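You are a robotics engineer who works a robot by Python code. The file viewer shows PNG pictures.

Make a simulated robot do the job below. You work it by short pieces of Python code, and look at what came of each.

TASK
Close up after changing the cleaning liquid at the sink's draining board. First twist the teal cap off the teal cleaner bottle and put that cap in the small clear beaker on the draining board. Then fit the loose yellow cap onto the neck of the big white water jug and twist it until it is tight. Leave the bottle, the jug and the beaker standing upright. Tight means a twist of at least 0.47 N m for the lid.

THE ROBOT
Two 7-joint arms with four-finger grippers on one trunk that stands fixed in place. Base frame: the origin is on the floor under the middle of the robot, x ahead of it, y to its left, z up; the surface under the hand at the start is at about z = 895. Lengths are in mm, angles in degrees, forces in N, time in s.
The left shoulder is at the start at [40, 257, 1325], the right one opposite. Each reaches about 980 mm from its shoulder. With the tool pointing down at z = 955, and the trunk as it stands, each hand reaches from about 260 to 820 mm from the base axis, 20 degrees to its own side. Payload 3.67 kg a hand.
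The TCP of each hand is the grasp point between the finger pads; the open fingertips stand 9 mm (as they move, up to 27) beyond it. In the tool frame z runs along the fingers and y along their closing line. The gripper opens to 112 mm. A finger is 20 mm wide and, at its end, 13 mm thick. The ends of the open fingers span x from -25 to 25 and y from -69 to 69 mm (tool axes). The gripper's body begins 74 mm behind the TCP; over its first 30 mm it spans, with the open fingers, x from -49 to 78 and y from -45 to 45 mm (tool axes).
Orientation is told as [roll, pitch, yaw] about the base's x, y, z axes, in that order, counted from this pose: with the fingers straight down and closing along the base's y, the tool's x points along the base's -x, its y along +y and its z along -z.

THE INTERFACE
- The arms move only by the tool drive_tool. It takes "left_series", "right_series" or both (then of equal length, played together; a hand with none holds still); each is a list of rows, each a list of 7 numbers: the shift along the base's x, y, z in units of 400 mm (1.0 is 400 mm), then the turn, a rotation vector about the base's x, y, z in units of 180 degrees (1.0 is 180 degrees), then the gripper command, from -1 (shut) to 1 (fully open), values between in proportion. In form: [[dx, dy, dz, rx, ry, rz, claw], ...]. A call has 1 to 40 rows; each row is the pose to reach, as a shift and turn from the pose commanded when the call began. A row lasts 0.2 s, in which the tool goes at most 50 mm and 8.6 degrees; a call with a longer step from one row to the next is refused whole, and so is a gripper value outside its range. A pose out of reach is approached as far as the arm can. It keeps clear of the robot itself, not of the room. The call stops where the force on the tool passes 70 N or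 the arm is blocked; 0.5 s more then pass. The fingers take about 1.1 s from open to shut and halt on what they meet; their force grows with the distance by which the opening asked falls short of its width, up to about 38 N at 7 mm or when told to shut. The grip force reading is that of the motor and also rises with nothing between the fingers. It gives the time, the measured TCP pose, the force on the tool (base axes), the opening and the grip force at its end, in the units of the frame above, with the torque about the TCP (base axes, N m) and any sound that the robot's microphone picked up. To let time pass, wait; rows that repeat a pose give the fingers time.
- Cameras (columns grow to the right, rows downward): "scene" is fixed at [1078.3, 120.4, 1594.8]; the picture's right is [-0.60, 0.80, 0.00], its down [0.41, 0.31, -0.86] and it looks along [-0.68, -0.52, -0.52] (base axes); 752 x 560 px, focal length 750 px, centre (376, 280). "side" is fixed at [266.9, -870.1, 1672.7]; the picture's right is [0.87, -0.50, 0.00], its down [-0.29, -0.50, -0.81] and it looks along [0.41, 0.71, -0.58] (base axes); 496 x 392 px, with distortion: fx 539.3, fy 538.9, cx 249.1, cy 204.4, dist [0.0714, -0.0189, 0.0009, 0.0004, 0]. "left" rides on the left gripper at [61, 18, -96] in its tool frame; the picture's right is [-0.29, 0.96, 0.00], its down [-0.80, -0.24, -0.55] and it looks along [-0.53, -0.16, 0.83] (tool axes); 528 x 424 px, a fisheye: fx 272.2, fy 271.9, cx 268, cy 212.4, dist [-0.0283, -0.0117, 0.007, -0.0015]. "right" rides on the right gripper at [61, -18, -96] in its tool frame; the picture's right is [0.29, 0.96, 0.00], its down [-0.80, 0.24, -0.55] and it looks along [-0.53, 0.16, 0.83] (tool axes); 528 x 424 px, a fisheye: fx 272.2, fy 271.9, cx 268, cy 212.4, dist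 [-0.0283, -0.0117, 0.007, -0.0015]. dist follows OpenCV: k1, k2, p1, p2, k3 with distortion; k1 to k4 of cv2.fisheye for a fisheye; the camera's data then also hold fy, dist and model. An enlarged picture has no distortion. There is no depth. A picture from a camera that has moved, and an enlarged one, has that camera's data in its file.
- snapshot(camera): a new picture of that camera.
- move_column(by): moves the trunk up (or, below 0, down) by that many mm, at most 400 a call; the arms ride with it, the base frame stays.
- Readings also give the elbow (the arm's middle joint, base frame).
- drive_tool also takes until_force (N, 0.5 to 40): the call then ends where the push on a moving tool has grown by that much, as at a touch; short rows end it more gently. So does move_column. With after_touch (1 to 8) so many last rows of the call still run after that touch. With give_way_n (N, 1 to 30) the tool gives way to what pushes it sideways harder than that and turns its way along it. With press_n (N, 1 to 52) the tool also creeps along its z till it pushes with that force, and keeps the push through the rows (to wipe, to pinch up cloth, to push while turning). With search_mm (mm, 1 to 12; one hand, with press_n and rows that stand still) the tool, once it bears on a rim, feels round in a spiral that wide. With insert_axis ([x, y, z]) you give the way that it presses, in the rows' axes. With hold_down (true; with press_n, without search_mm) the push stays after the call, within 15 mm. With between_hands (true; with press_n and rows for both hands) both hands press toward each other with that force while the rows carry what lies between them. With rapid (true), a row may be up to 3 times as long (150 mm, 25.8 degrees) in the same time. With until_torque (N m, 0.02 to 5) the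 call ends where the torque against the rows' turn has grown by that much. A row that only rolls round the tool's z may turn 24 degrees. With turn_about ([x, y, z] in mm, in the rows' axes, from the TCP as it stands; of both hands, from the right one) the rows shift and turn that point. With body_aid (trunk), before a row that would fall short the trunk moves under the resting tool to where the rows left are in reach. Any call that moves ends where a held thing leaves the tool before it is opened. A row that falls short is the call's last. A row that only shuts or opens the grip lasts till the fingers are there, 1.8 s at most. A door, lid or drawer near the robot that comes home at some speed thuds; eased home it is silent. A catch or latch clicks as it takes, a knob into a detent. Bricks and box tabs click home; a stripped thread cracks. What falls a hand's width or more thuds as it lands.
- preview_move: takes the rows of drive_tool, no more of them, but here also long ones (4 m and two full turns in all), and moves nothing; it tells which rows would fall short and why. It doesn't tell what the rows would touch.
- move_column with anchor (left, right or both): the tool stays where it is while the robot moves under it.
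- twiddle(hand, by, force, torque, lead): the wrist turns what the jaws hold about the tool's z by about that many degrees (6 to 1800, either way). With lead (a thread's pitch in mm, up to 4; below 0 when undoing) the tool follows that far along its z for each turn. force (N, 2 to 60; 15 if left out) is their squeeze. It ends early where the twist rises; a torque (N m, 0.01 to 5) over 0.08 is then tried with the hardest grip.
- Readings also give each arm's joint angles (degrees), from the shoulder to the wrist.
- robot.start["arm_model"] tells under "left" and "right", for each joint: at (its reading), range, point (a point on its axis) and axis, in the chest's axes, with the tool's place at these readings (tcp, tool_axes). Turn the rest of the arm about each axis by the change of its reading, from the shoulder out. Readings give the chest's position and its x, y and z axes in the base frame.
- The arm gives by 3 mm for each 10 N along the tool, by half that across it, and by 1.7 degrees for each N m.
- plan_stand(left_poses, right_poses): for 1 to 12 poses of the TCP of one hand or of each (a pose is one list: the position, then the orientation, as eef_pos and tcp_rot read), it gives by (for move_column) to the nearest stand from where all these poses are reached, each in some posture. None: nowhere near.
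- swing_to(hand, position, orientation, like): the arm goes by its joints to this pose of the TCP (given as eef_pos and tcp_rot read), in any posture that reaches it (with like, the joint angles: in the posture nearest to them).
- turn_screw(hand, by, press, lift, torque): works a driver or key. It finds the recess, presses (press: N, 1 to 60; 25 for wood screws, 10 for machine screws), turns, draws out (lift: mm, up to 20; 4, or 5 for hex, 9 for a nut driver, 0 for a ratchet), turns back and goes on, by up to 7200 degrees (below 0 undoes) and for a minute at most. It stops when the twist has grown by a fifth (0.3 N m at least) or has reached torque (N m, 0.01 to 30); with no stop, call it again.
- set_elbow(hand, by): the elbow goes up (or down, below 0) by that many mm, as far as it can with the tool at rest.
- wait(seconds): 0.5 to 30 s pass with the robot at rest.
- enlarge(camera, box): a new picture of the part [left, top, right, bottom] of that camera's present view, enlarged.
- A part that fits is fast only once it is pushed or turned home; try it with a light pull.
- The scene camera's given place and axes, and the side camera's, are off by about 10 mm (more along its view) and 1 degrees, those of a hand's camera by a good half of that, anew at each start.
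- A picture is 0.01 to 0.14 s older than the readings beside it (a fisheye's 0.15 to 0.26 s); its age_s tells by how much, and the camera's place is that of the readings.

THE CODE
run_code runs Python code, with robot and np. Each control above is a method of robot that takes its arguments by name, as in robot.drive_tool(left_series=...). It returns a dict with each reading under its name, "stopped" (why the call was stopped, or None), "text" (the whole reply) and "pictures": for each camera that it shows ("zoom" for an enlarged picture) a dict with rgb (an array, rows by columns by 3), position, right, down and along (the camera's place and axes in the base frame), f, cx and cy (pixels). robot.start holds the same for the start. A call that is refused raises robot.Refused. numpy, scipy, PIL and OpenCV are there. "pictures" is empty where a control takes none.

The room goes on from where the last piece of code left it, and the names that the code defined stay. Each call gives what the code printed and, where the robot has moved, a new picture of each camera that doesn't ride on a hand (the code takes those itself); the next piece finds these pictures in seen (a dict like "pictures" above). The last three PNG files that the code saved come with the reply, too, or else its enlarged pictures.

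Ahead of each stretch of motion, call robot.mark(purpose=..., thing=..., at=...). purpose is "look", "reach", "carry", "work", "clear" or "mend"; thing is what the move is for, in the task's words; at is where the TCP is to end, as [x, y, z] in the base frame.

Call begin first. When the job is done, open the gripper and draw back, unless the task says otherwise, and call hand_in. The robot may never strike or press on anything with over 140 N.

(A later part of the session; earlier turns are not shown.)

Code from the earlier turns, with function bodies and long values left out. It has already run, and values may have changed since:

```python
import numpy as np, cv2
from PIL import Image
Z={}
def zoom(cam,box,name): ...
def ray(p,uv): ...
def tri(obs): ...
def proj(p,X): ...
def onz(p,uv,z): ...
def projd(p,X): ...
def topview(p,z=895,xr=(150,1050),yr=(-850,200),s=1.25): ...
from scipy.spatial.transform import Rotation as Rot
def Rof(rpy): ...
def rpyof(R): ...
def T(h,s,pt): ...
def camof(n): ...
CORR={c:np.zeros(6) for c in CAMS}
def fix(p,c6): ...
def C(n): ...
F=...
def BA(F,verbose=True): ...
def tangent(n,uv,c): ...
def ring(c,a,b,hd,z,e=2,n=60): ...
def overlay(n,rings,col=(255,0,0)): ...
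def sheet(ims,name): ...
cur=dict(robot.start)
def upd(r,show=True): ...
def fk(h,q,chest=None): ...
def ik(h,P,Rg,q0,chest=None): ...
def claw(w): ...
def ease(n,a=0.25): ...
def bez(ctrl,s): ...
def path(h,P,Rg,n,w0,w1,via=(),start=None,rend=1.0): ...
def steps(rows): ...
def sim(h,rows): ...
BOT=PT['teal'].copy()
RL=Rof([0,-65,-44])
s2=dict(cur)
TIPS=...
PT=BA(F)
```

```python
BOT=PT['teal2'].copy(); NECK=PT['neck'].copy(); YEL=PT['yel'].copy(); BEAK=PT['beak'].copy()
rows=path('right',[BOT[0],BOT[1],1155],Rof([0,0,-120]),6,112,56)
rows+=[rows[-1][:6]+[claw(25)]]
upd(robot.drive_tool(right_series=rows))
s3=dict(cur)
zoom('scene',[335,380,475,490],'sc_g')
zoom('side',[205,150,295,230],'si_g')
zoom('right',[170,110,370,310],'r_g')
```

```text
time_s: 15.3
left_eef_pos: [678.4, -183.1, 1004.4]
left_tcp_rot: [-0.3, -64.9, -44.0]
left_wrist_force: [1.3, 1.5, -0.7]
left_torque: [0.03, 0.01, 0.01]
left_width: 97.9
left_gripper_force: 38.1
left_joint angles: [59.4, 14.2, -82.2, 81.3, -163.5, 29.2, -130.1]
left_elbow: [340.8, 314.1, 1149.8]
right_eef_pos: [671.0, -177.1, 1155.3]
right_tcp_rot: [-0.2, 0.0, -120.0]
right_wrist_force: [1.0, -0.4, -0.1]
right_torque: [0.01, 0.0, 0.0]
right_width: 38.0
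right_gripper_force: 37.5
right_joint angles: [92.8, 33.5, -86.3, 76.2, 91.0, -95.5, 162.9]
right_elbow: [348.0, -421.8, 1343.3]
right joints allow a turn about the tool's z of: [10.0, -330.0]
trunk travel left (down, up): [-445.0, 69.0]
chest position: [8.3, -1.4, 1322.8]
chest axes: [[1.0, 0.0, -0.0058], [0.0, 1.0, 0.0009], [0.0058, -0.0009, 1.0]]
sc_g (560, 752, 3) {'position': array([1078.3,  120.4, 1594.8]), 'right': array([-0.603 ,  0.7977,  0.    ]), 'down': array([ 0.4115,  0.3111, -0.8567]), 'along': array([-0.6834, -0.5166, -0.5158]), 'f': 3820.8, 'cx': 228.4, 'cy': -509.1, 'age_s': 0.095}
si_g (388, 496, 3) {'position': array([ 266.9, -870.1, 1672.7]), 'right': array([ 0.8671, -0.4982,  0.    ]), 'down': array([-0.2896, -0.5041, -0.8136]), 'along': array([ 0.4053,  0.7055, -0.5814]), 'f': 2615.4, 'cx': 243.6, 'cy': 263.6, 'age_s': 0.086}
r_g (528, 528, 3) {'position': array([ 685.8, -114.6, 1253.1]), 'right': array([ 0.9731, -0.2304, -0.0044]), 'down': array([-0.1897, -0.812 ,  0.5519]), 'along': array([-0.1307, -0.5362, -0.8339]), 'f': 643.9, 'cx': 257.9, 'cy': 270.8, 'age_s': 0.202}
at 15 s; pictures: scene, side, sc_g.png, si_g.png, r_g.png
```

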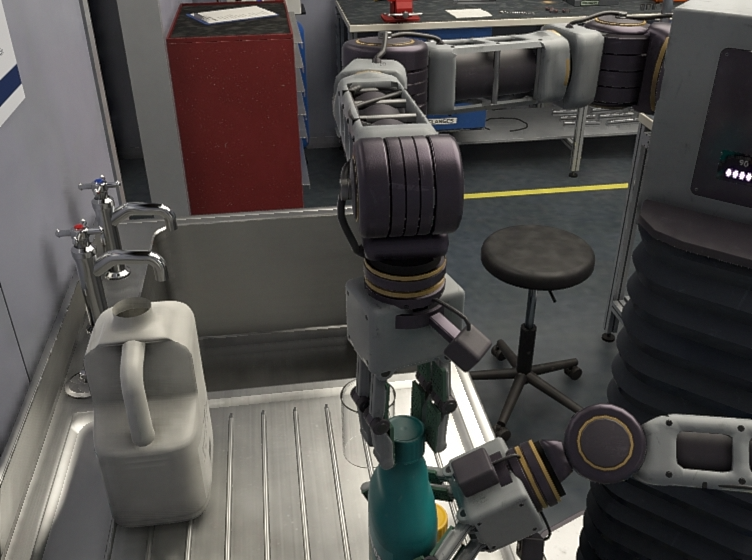

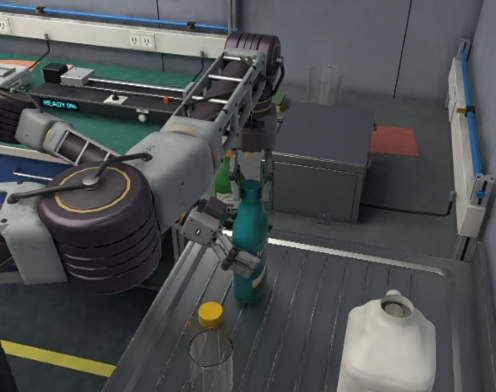

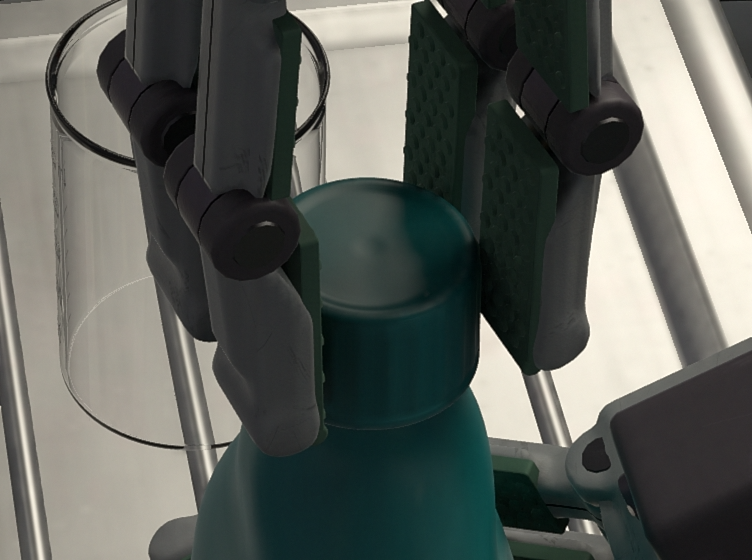

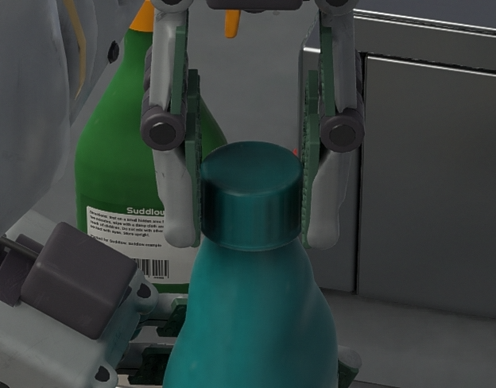

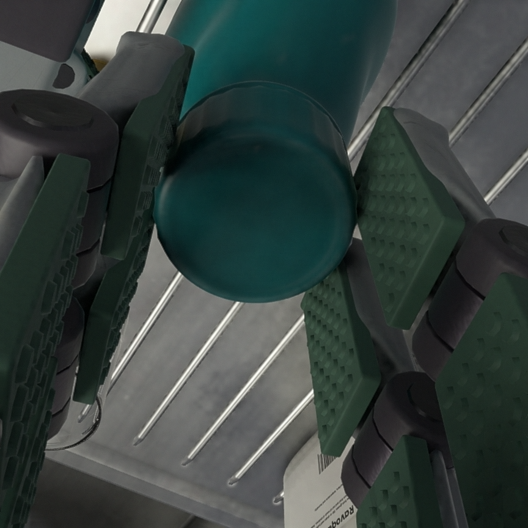

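```python
def intool(h,s,X): return (Rof(s[h+'_tcp_rot']).T@(np.array(X)-np.array(s[h+'_eef_pos']))).round(1)
for a,b in [((528,374),(193,48)),((325,440),(387,108)),((377,247),(256,220))]:
    X,e=tri([(C('sc_g'),a),(C('r_g'),b)]); print(X,e,intool('right',s3,X))
def rollrows(angs,lead,w):
    ax=-Rof(cur['right_tcp_rot'])[:,2]
    out=[]
    for a in angs:
        rv=Rot.from_rotvec(np.array([0,0,1.])*np.radians(a)).as_rotvec()/np.pi
        out.append([0,0,float(a/360*lead/400),*map(float,rv),claw(w)])
    return out
angs=np.cumsum([3,5,6,8,12,16]+[20]*12+[15,10,5]); print(angs[-1])
robot.mark(purpose='work',thing='teal cap',at=[671,-177,1158])
try:
    upd(robot.drive_tool(right_series=rollrows(angs,3.0,25),until_torque=2.0))
except robot.Refused as e: print('refused',e)
zoom('scene',[335,380,475,490],'sc_g2')
zoom('right',[170,110,370,310],'r_g2')
```

```text
[ 666.2 -145.8 1130.7] [0.6, 0.6] [ 24.7 -19.7  24.7]
[ 699.1 -165.2 1129.9] [0.4, 0.4] [24.4 18.5 25.3]
[ 671.4 -174.1 1147.7] [0.5, 0.5] [ 2.8 -1.1  7.6]
320
time_s: 20.3
left_eef_pos: [678.5, -183.2, 1004.5]
left_tcp_rot: [0.0, -65.2, -44.1]
left_wrist_force: [0.5, 0.4, -0.5]
left_torque: [0.0, 0.0, 0.04]
left_width: 97.9
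left_gripper_force: 38.1
left_joint angles: [59.1, 14.1, -81.5, 81.6, -163.4, 29.7, -130.7]
left_elbow: [342.8, 310.4, 1141.6]
right_eef_pos: [670.5, -177.4, 1159.3]
right_tcp_rot: [-0.2, 0.3, -159.7]
right_wrist_force: [1.4, -0.1, 1.9]
right_torque: [0.07, -0.06, -0.02]
right_width: 38.0
right_gripper_force: 37.9
right_joint angles: [92.8, 33.7, -85.3, 76.8, 90.6, -96.1, -157.2]
right_elbow: [351.2, -422.8, 1339.5]
right joints allow a turn about the tool's z of: [330.0, -10.0]
trunk travel left (down, up): [-445.0, 69.0]
chest position: [7.1, -1.7, 1319.4]
chest axes: [[1.0, 0.0, -0.0056], [0.0, 1.0, 0.0008], [0.0056, -0.0008, 1.0]]
sc_g2 (560, 752, 3) {'position': array([1078.3,  120.4, 1594.8]), 'right': array([-0.603 ,  0.7977,  0.    ]), 'down': array([ 0.4115,  0.3111, -0.8567]), 'along': array([-0.6834, -0.5166, -0.5158]), 'f': 3820.8, 'cx': 228.4, 'cy': -509.1, 'age_s': 0.083}
r_g2 (528, 528, 3) {'position': array([ 719.3, -139.5, 1255.3]), 'right': array([ 0.6039, -0.797 , -0.0008]), 'down': array([-0.6658, -0.5049,  0.5492]), 'along': array([-0.4382, -0.3311, -0.8357]), 'f': 643.9, 'cx': 257.9, 'cy': 270.8, 'age_s': 0.19}
at 20 s; pictures: scene, side, sc_g2.png, r_g2.png
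```

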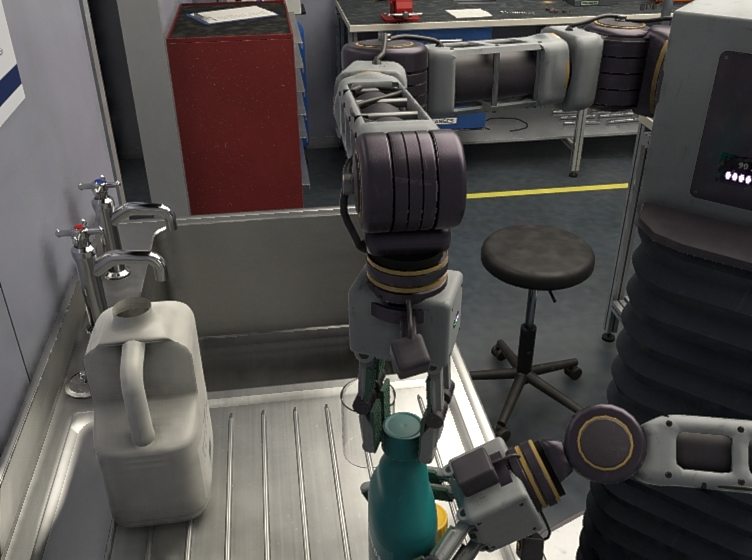

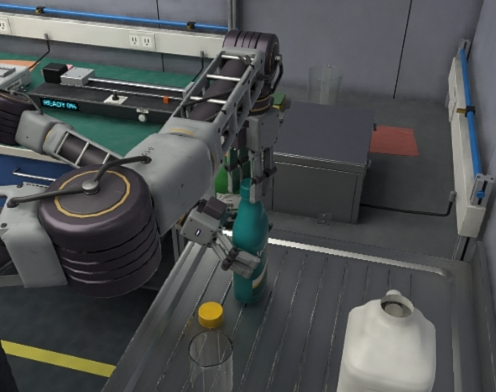

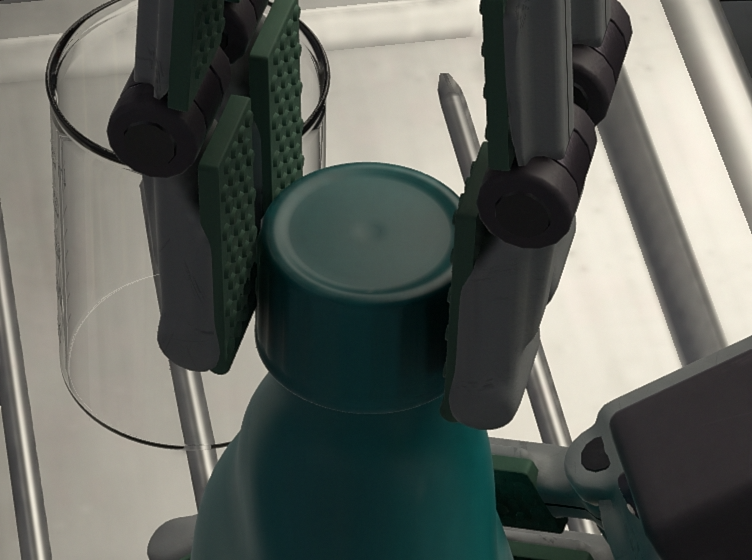

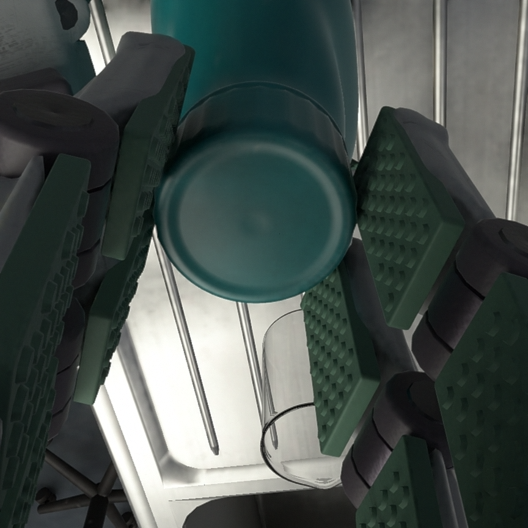

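```python
Pc=np.array(cur['right_eef_pos'])
rows=[[0,0,z/400,0,0,0,claw(25)] for z in (1,2,3,4,5.5,7.5,11,16,21,26,31)]
upd(robot.drive_tool(right_series=rows,until_force=5))
zoom('scene',[335,360,475,490],'sc_g3')
```

```text
time_s: 22.9
left_eef_pos: [678.6, -183.3, 1004.5]
left_tcp_rot: [-0.1, -65.2, -44.1]
left_wrist_force: [2.4, 0.2, 0.0]
left_torque: [0.03, 0.09, -0.01]
left_width: 97.9
left_gripper_force: 38.1
left_joint angles: [59.2, 14.2, -81.5, 81.6, -163.3, 29.6, -130.8]
left_elbow: [342.7, 311.4, 1142.4]
right_eef_pos: [670.7, -177.1, 1188.5]
right_tcp_rot: [-0.1, 0.3, -159.8]
right_wrist_force: [0.8, 0.0, 0.1]
right_torque: [0.01, 0.0, 0.0]
right_width: 38.0
right_gripper_force: 38.1
right_joint angles: [94.6, 33.0, -83.9, 75.5, 91.3, -98.8, -157.3]
right_elbow: [352.3, -419.4, 1349.4]
right joints allow a turn about the tool's z of: [330.0, -10.0]
trunk travel left (down, up): [-441.0, 73.0]
chest position: [7.4, -1.7, 1319.4]
chest axes: [[1.0, 0.0, -0.0058], [0.0, 1.0, 0.0008], [0.0058, -0.0008, 1.0]]
sc_g3 (560, 752, 3) {'position': array([1078.3,  120.4, 1594.8]), 'right': array([-0.603 ,  0.7977,  0.    ]), 'down': array([ 0.4115,  0.3111, -0.8567]), 'along': array([-0.6834, -0.5166, -0.5158]), 'f': 3232.9, 'cx': 251.1, 'cy': -344.6, 'age_s': 0.089}
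at 23 s; pictures: scene, side, sc_g3.png
```

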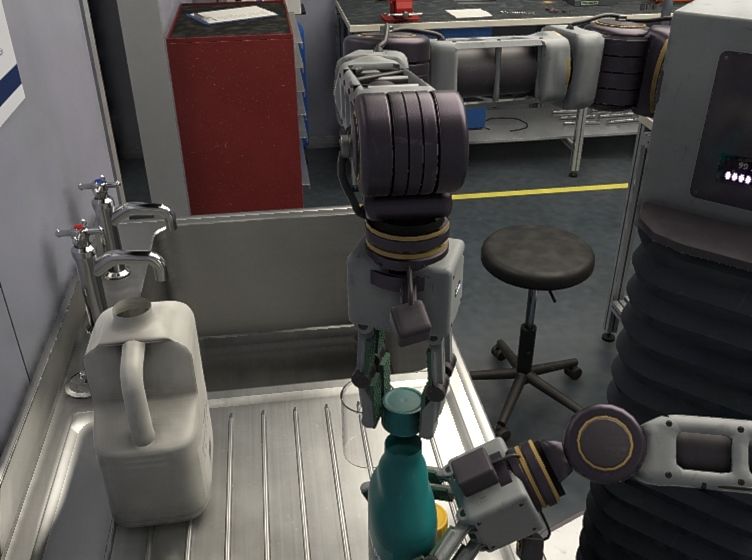

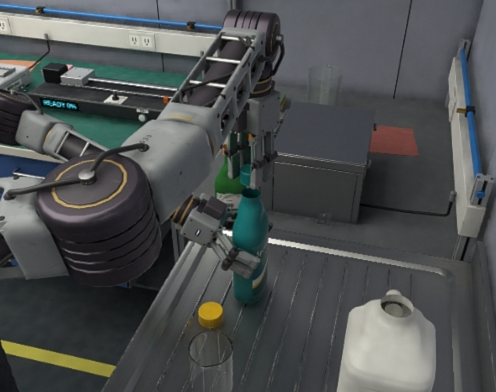

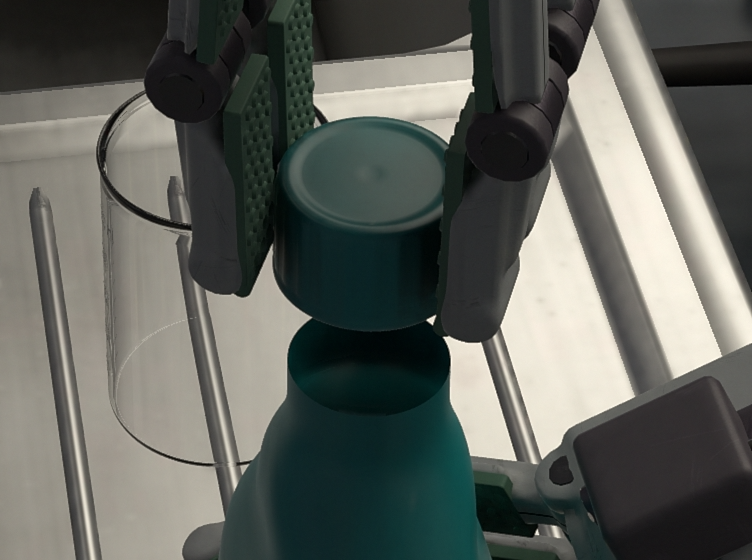

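```python
sL={'left_eef_pos':[677.5,-181.7,1005.3],'left_tcp_rot':[-0.3,-65,-43.9]}
for a,b in [((443,255),(163,120)),((545,212),(127,97)),((487,360),(183,90)),((586,315),(146,69))]:
    X,e=tri([(C('sc_h1'),a),(C('si_h1'),b)]); print(e,intool('left',sL,X))
bo=ring(BOT,49.5,31,46,0,2.6,200)[:,:2]
def boxd(P,x0,x1,y0,y1): return np.hypot(np.maximum(0,np.maximum(x0-P[:,0],P[:,0]-x1)),np.maximum(0,np.maximum(y0-P[:,1],P[:,1]-y1))).min()
for yaw in range(0,181,15):
    P=(bo-YEL[:2])@Rof([0,0,yaw])[:2,:2]
    print(yaw,'body',round(boxd(P,-35,35,-46,46)),'back',round(boxd(P,-55,0,-25,25)),'cam',round(boxd(P,0,95,-42,10)),'fing',round(boxd(P,-26,26,-54,54)),'hull',round(boxd(P,-49,78,-45,45)))
```

```text
[1.7, 1.7] [-42.5 -20.9 -87.2]
[1.3, 1.3] [ -42.9  -18.9 -118.2]
[0.5, 0.5] [-39.3  20.5 -86.5]
[1.9, 1.9] [ -39.5   20.9 -116.8]
0 body 26 back 6 cam 62 fing 35 hull 12
15 body 28 back 8 cam 63 fing 37 hull 14
30 body 25 back 5 cam 60 fing 34 hull 11
45 body 15 back 5 cam 50 fing 24 hull 1
60 body 7 back 15 cam 40 fing 11 hull 0
75 body 8 back 28 cam 30 fing 4 hull 8
90 body 15 back 36 cam 24 fing 7 hull 16
105 body 17 back 38 cam 21 fing 9 hull 18
120 body 14 back 40 cam 18 fing 6 hull 15
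135 body 6 back 44 cam 8 fing 5 hull 5
150 body 8 back 49 cam 0 fing 14 hull 0
165 body 18 back 55 cam 0 fing 27 hull 0
180 body 26 back 61 cam 0 fing 35 hull 0
at 23 s; pictures: none, as the robot has not moved
```

```python
PB=np.array([BEAK[0],BEAK[1],1020.])
Pc=np.array(cur['right_eef_pos'])
rows=path('right',PB,Rof([0,0,110]),16,25,25,via=[[560,-288,1205],[PB[0],PB[1],1190],[PB[0],PB[1],1100]])
pv=robot.preview_move(right_series=rows)['text']; print(pv,steps(rows))
if 'every row' in pv:
    robot.mark(purpose='carry',thing='teal cap',at=PB.round(0).tolist())
    upd(robot.drive_tool(right_series=rows))
    s4=dict(cur)
    zoom('scene',[300,330,450,480],'sc_k')
    zoom('right',[160,90,380,310],'r_k')
    sheet([overlay('sc_k',[ring(BEAK,34,34,0,989)]),overlay('r_k',[ring(BEAK,34,34,0,989)])],'ov.png')
```

```text
every row is in reach (np.float64(30.195705908086413), np.float64(7.516724717370696))
time_s: 26.4
left_eef_pos: [678.4, -183.5, 1004.4]
left_tcp_rot: [-0.2, -65.0, -44.1]
left_wrist_force: [1.4, 0.8, -0.8]
left_torque: [-0.03, 0.09, 0.03]
left_width: 97.9
left_gripper_force: 37.6
left_joint angles: [59.2, 14.2, -81.6, 81.4, -163.1, 29.4, -130.8]
left_elbow: [343.9, 313.3, 1146.6]
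right_eef_pos: [500.4, -348.4, 1021.1]
right_tcp_rot: [0.4, -0.4, 110.2]
right_wrist_force: [-0.9, 0.1, -0.1]
right_torque: [0.02, 0.01, -0.02]
right_width: 38.0
right_gripper_force: 37.5
right_joint angles: [80.9, 72.3, -90.3, 112.8, 84.1, -83.0, -69.3]
right_elbow: [175.2, -581.3, 1298.2]
right joints allow a turn about the tool's z of: [240.0, -100.0]
trunk travel left (down, up): [-441.0, 73.0]
chest position: [7.1, -2.9, 1320.0]
chest axes: [[1.0, 0.0, -0.0049], [0.0001, 1.0, 0.0018], [0.0049, -0.0018, 1.0]]
sc_k (560, 752, 3) {'position': array([1078.3,  120.4, 1594.8]), 'right': array([-0.603 ,  0.7977,  0.    ]), 'down': array([ 0.4115,  0.3111, -0.8567]), 'along': array([-0.6834, -0.5166, -0.5158]), 'f': 2801.9, 'cx': 379.7, 'cy': -186.7, 'age_s': 0.08}
r_k (528, 528, 3) {'position': array([ 538.1, -398.8, 1116.1]), 'right': array([-0.7997, -0.6005,  0.0047]), 'down': array([-0.4955,  0.6641,  0.5599]), 'along': array([-0.3393,  0.4454, -0.8286]), 'f': 562.8, 'cx': 258.2, 'cy': 297.5, 'age_s': 0.187}
at 26 s; pictures: scene, side, sc_k.png, r_k.png, ov.png
```

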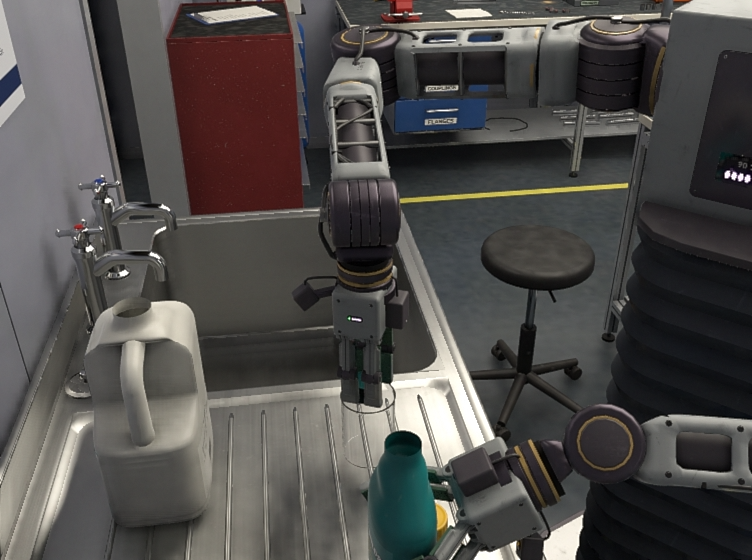

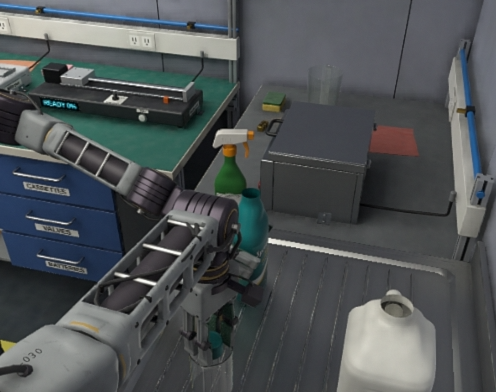

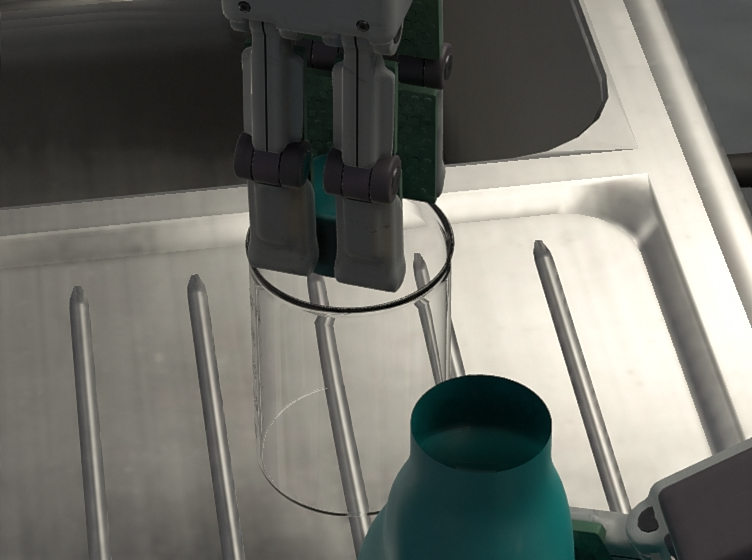

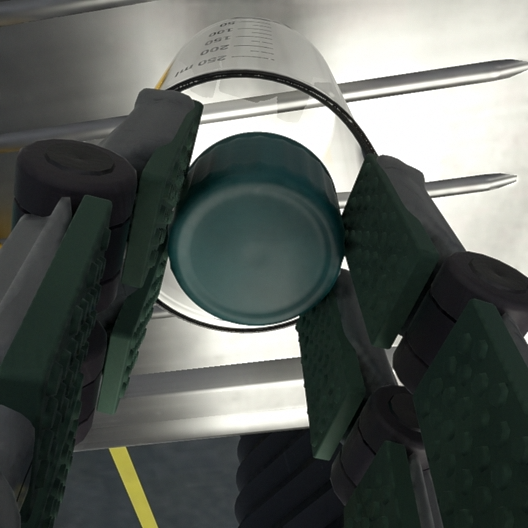

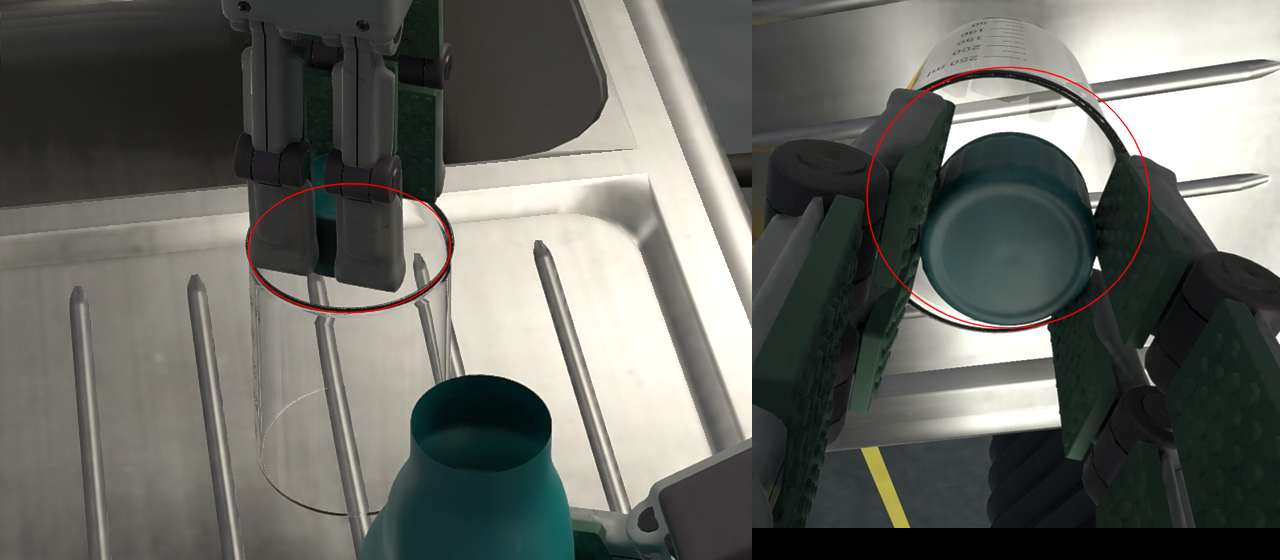

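```python
upd(robot.drive_tool(right_series=[[0,0,0,0,0,0,claw(60)]]))
zoom('scene',[300,330,450,480],'sc_k2')
zoom('right',[160,60,400,300],'r_k2')
p=robot.snapshot(camera='right')['pictures']['right']; Image.fromarray(p['rgb']).save('r1.png')
```

```text
time_s: 27.3
left_eef_pos: [678.5, -183.5, 1004.4]
left_tcp_rot: [-0.3, -65.0, -44.1]
left_wrist_force: [1.9, 1.4, 1.3]
left_mean force: [1.4, 0.5, 0.07]
left_torque: [0.03, 0.09, -0.02]
left_width: 97.9
left_gripper_force: 37.8
left_joint angles: [59.2, 14.2, -81.6, 81.4, -163.0, 29.4, -130.9]
left_elbow: [343.9, 313.3, 1146.6]
right_eef_pos: [500.4, -348.9, 1021.5]
right_tcp_rot: [0.2, -0.5, 109.9]
right_wrist_force: [-0.5, 0.3, 0.2]
right_mean force: [-0.03, 0.3, 0.32]
right_torque: [0.03, 0.0, -0.04]
right_width: 59.5
right_gripper_force: 0.0
right_joint angles: [80.9, 72.6, -90.2, 112.9, 84.2, -82.7, -69.2]
right_elbow: [174.3, -584.2, 1298.4]
right joints allow a turn about the tool's z of: [240.0, -100.0]
trunk travel left (down, up): [-441.0, 73.0]
chest position: [7.1, -2.9, 1320.0]
chest axes: [[1.0, 0.0, -0.0049], [0.0, 1.0, 0.0018], [0.0049, -0.0018, 1.0]]
heard: thud
sc_k2 (560, 752, 3) {'position': array([1078.3,  120.4, 1594.8]), 'right': array([-0.603 ,  0.7977,  0.    ]), 'down': array([ 0.4115,  0.3111, -0.8567]), 'along': array([-0.6834, -0.5166, -0.5158]), 'f': 2801.9, 'cx': 379.7, 'cy': -186.7, 'age_s': 0.042}
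r_k2 (528, 528, 3) {'position': array([ 537.2, -400.3, 1117.7]), 'right': array([-8.026e-01, -5.966e-01, -2.000e-04]), 'down': array([-0.494 ,  0.6644,  0.5607]), 'along': array([-0.3344,  0.4501, -0.828 ]), 'f': 479.8, 'cx': 232.3, 'cy': 346.0, 'age_s': 0.183}
at 27 s; pictures: scene, side, sc_k2.png, r_k2.png, r1.png
```

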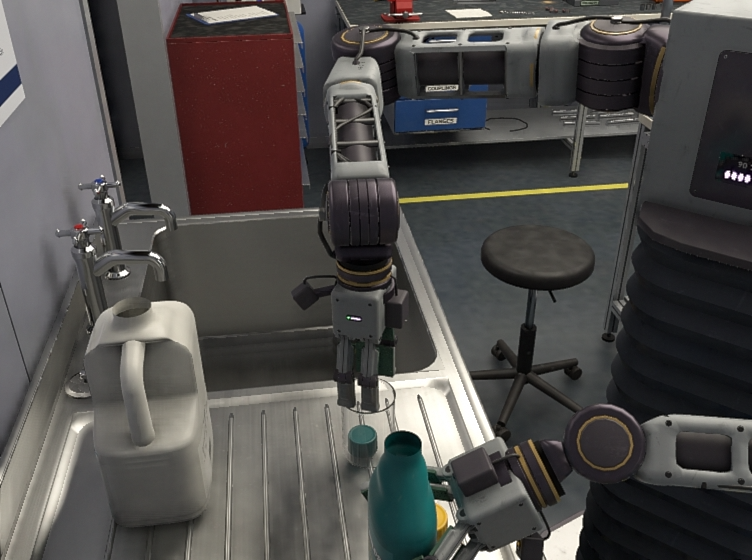

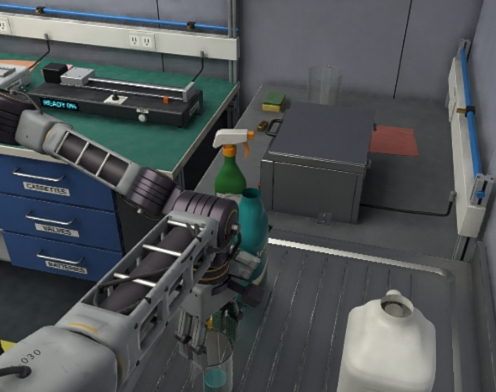

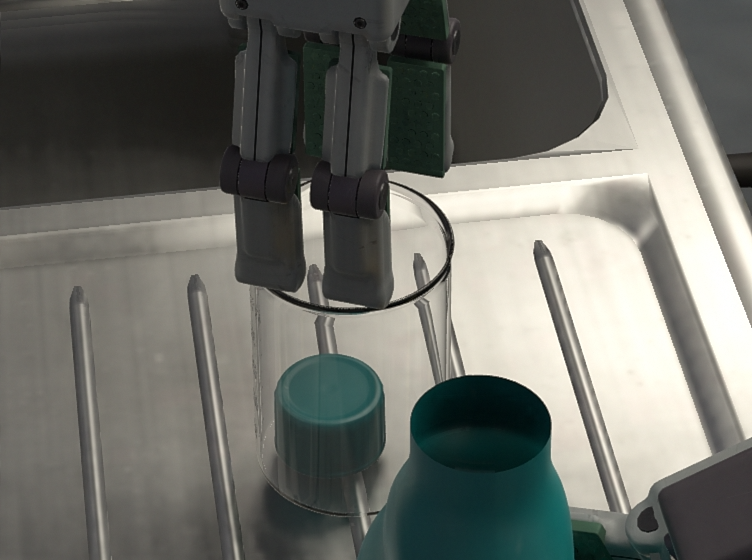

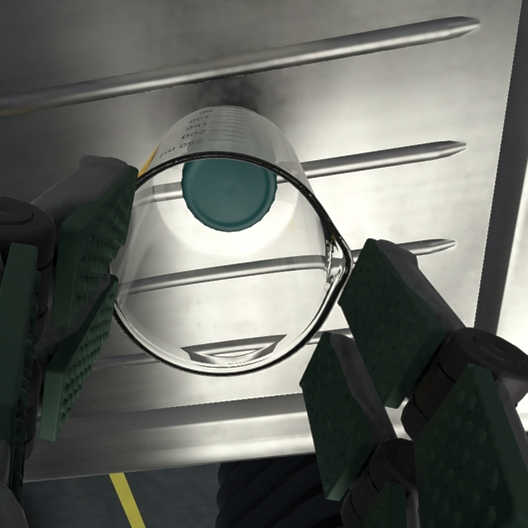

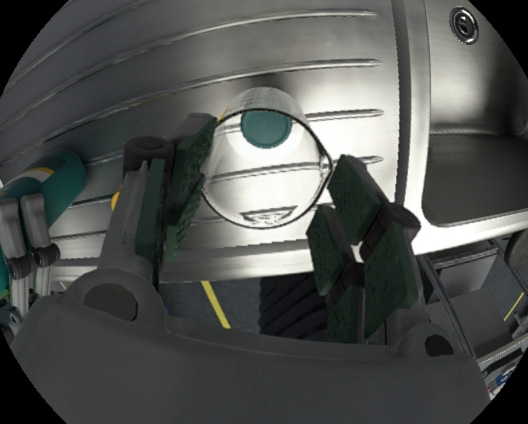

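```python
s5=dict(cur)
JC=NECK[:2]
rj=[ring(JC,88,58,46,z,5) for z in(900,1020)]+[ring(NECK,21,21,0,NECK[2])]
sheet([overlay(n,rj) for n in('sc_jug','r_all','l_jug')],'ov.png')
for nm,P,rpy in [('handle',[742,-470,1080],[0,-88,-55]),('face',[668,-440,1000],[0,-75,-55]),('facehi',[640,-470,1080],[0,-88,-55])]:
    print(nm,robot.plan_stand(left_poses=[P+rpy],right_poses=[[NECK[0],NECK[1],1175,0,0,0]])['text'])
    best=min((ik('left',np.array(P,float),Rof(rpy),np.array([80,-20,-85,30,-100,10,-100.]),chest=[7,-3,z])[1],z) for z in(1320,1250,1200,1150))
    print(best)
```

```text
handle by: None
(np.float64(61.29335769043169), 1150)
face by: None
(np.float64(5.909481658424262), 1150)
facehi by: None
(np.float64(21.87773768625866), 1150)
at 27 s; pictures: scene, side, ov.png
```

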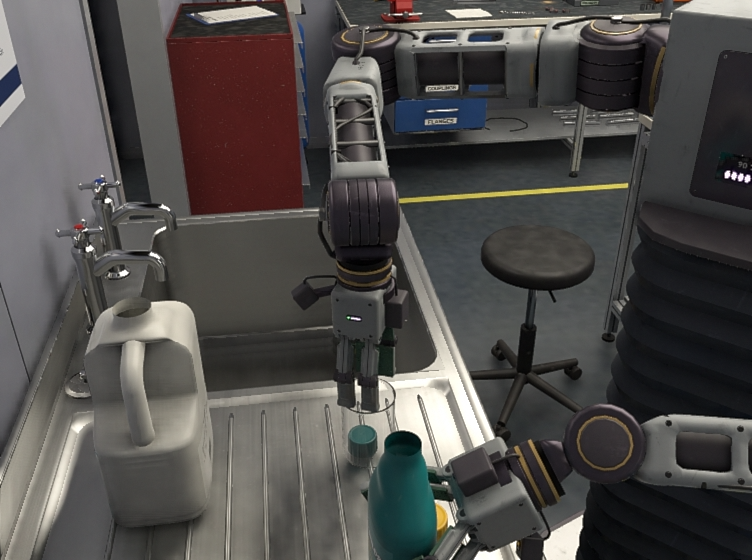

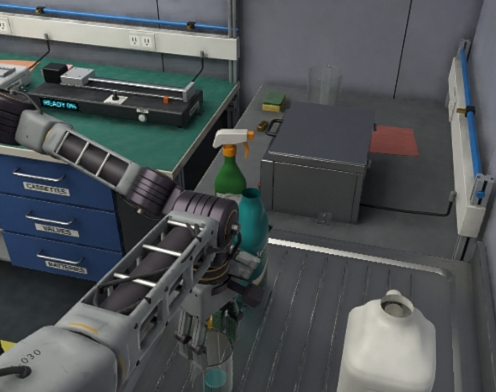

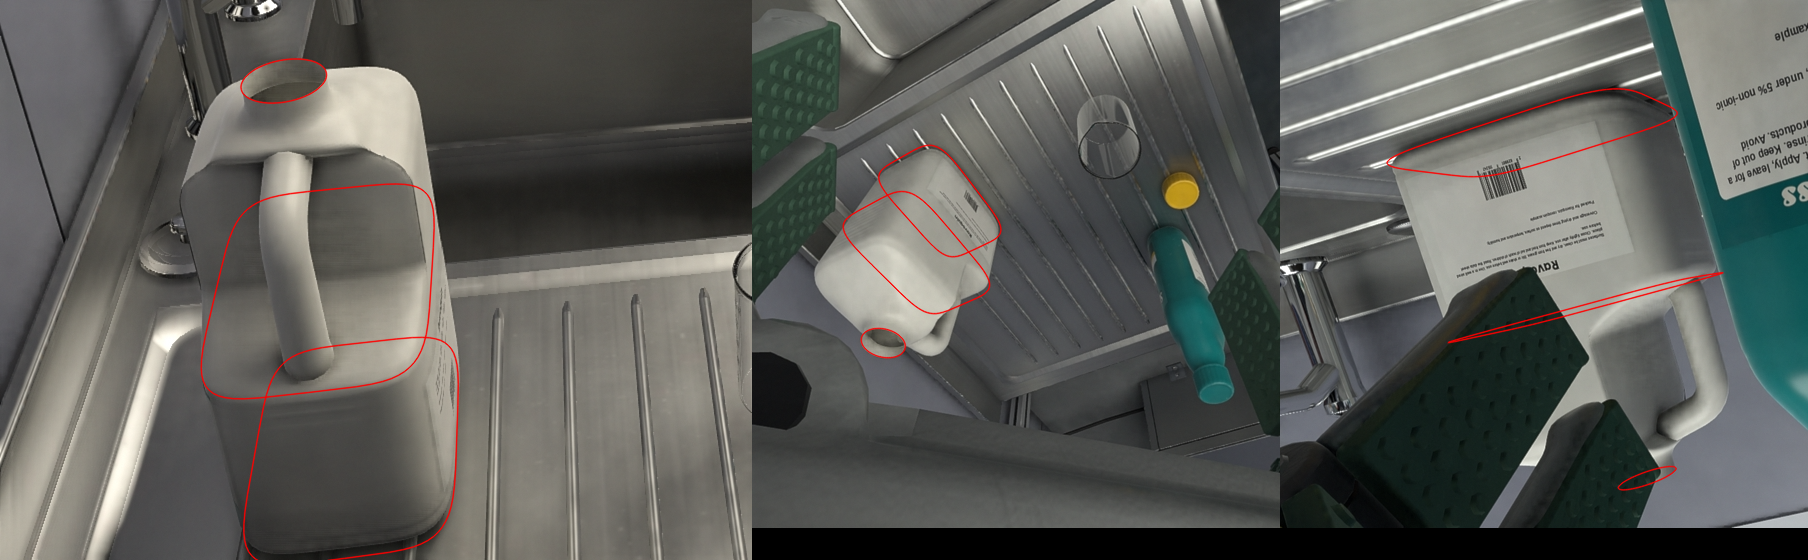

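```python
Pl=np.array(cur['left_eef_pos']); PLr=np.array([520,10,1130.])
rows=[[0,0,0,0,0,0,1.0]]+path('left',PLr,None,10,112,112,via=[Pl-150*RL[:,2],Pl-180*RL[:,2]])
pv=robot.preview_move(left_series=rows)['text']; print(pv,steps(rows))
if 'every row' in pv:
    robot.mark(purpose='clear',thing='teal cleaner bottle',at=PLr.tolist())
    upd(robot.drive_tool(left_series=rows))
```

```text
every row is in reach (np.float64(37.03878815743192), np.float64(0.0))
time_s: 30.3
left_eef_pos: [518.9, 11.9, 1131.4]
left_tcp_rot: [-0.3, -64.9, -44.1]
left_wrist_force: [-1.0, -0.1, 0.6]
left_torque: [0.05, 0.01, 0.0]
left_width: 111.5
left_gripper_force: 0.1
left_joint angles: [60.1, 56.0, -76.2, 133.5, -154.9, 40.8, -128.6]
left_elbow: [238.9, 532.2, 1216.0]
right_eef_pos: [500.4, -348.6, 1021.5]
right_tcp_rot: [0.2, -0.5, 109.9]
right_wrist_force: [-0.5, 0.0, 0.5]
right_torque: [-0.04, 0.03, -0.01]
right_width: 59.5
right_gripper_force: 0.1
right_joint angles: [80.8, 72.5, -90.2, 112.6, 84.3, -82.6, -69.4]
right_elbow: [176.1, -582.7, 1300.8]
left joints allow a turn about the tool's z of: [60.0, -270.0]
trunk travel left (down, up): [-441.0, 73.0]
chest position: [5.5, -2.2, 1320.6]
chest axes: [[1.0, 0.0, -0.004], [0.0, 1.0, 0.0008], [0.004, -0.0008, 1.0]]
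at 30 s; pictures: scene, side
```

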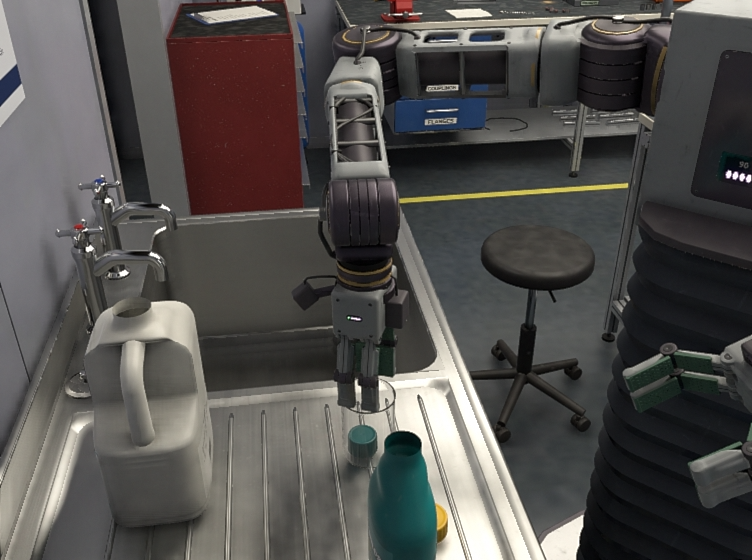

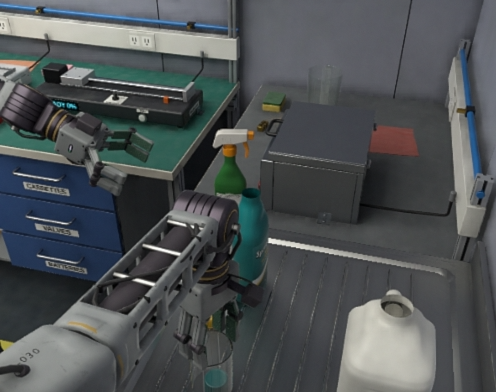

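```python
def zoomat(cam,X,half,name):
    p=robot.snapshot(camera=cam)['pictures'][cam]
    u=projd(fix(p,CORR[cam]),np.array(X,float)).round().astype(int)
    H,W=p['rgb'].shape[:2]
    box=[int(max(0,u[0]-half)),int(max(0,u[1]-half)),int(min(W,u[0]+half)),int(min(H,u[1]+half))]
    Z[name]=robot.enlarge(camera=cam,box=box)['pictures']['zoom']; return Z[name]
print('teal neck',tangent('sc_k',(481,423),BOT[:2]),tangent('sc_k',(411,423),BOT[:2]),tangent('sc_k',(552,423),BOT[:2]))
zoomat('left',NECK,25,'l_n'); zoomat('scene',NECK,45,'sc_n'); zoomat('side',NECK,32,'si_n')
rn=[ring(NECK,21,21,0,NECK[2])]
for n in('l_n','sc_n','si_n'): Image.fromarray(Z[n]['rgb']).save(n+'.png'); print(n,Z[n]['f'],proj(C(n),NECK))
```

```text
teal neck (np.float64(-55.8), np.float64(0.2), 1128) (np.float64(-53.9), np.float64(16.9), 1128) (np.float64(122.3), np.float64(16.6), 1129)
l_n 1969.7 [271.08096876 265.72272043]
sc_n 4669.8 [373.99302193 281.24110821]
si_n 3285.7 [247.00129438 194.44841068]
at 30 s; pictures: l_n.png, sc_n.png, si_n.png
```

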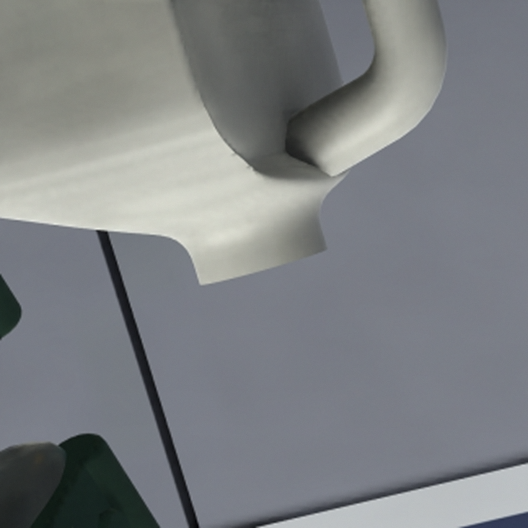

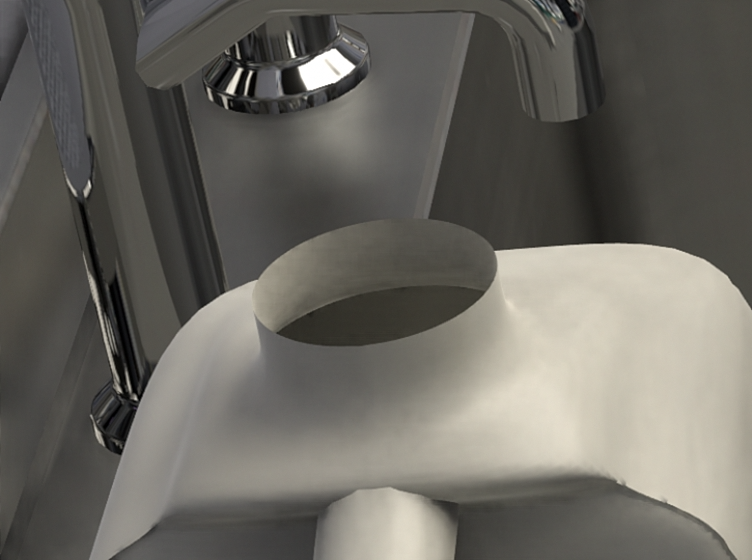

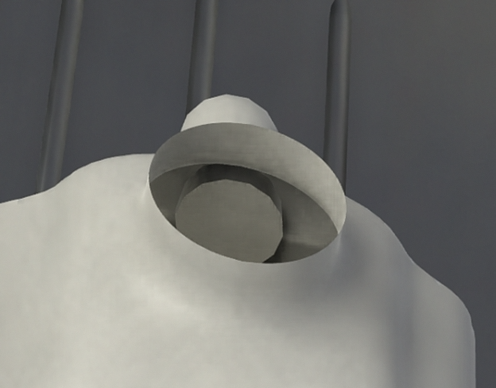

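```python
Pc=np.array(cur['right_eef_pos']); PY=np.array([YEL[0]+0.5,YEL[1],962.])
rows=path('right',PY,Rof([0,0,105]),9,60,60,via=[Pc+[8,25,28],[PY[0]-14,PY[1]-10,1050]])
cl=[]
for r in rows:
    Rm=Rot.from_rotvec(np.array(r[3:6])*np.pi).as_matrix()@Rof(cur['right_tcp_rot']); p=Pc+400*np.array(r[:3]); P=(bo-p[:2])@Rm[:2,:2]
    cl.append((p.round(0).tolist(),round(min(boxd(P,-49,78,-46,46),boxd(P,0,100,-45,10),boxd(P,-26,26,-50,50)))))
print(cl)
pv=robot.preview_move(right_series=rows)['text']; print(pv,steps(rows))
if 'every row' in pv and min(c_[1] for c_ in cl)>=10:
    robot.mark(purpose='reach',thing='yellow cap',at=[565,-213,926])
    upd(robot.drive_tool(right_series=rows))
    s6=dict(cur)
    zoomat('right',YEL,90,'r_y'); zoomat('scene',YEL+[0,0,30],50,'sc_y'); zoomat('left',YEL+[0,0,30],55,'l_y')
    ry=[ring(YEL,23,23,0,z) for z in (916,896)]
    sheet([overlay(n,ry) for n in('r_y','sc_y','l_y')],'ov.png')
    Image.fromarray(Z['r_y']['rgb']).save('r_y.png'); Image.fromarray(Z['l_y']['rgb']).save('l_y.png')
```

```text
[([502.0, -344.0, 1026.0], 126), ([508.0, -328.0, 1034.0], 112), ([518.0, -302.0, 1038.0], 90), ([530.0, -277.0, 1036.0], 67), ([541.0, -252.0, 1026.0], 47), ([551.0, -232.0, 1009.0], 31), ([560.0, -219.0, 986.0], 19), ([564.0, -214.0, 968.0], 14), ([565.0, -213.0, 962.0], 13)]
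every row is in reach (np.float64(28.28607911995099), np.float64(0.727429047087401))
time_s: 33.1
left_eef_pos: [518.7, 12.4, 1131.3]
left_tcp_rot: [-0.3, -64.9, -44.1]
left_wrist_force: [0.6, 1.0, -0.2]
left_torque: [-0.01, 0.0, 0.0]
left_width: 111.5
left_gripper_force: 0.0
left_joint angles: [60.1, 56.0, -76.2, 133.5, -155.0, 40.9, -128.6]
left_elbow: [238.9, 532.2, 1216.0]
right_eef_pos: [564.3, -210.3, 960.0]
right_tcp_rot: [0.0, 0.4, 104.9]
right_wrist_force: [-0.1, -0.9, 0.6]
right_torque: [-0.01, 0.0, 0.03]
right_width: 59.5
right_gripper_force: 0.1
right_joint angles: [77.2, 48.2, -92.3, 98.8, 79.0, -79.7, -53.1]
right_elbow: [292.6, -495.0, 1261.4]
right joints allow a turn about the tool's z of: [230.0, -120.0]
trunk travel left (down, up): [-441.0, 73.0]
chest position: [5.1, 0.4, 1320.7]
chest axes: [[1.0, 0.0, -0.0044], [0.0, 1.0, 0.0002], [0.0044, -0.0002, 1.0]]
at 33 s; pictures: scene, side, ov.png, r_y.png, l_y.png
```

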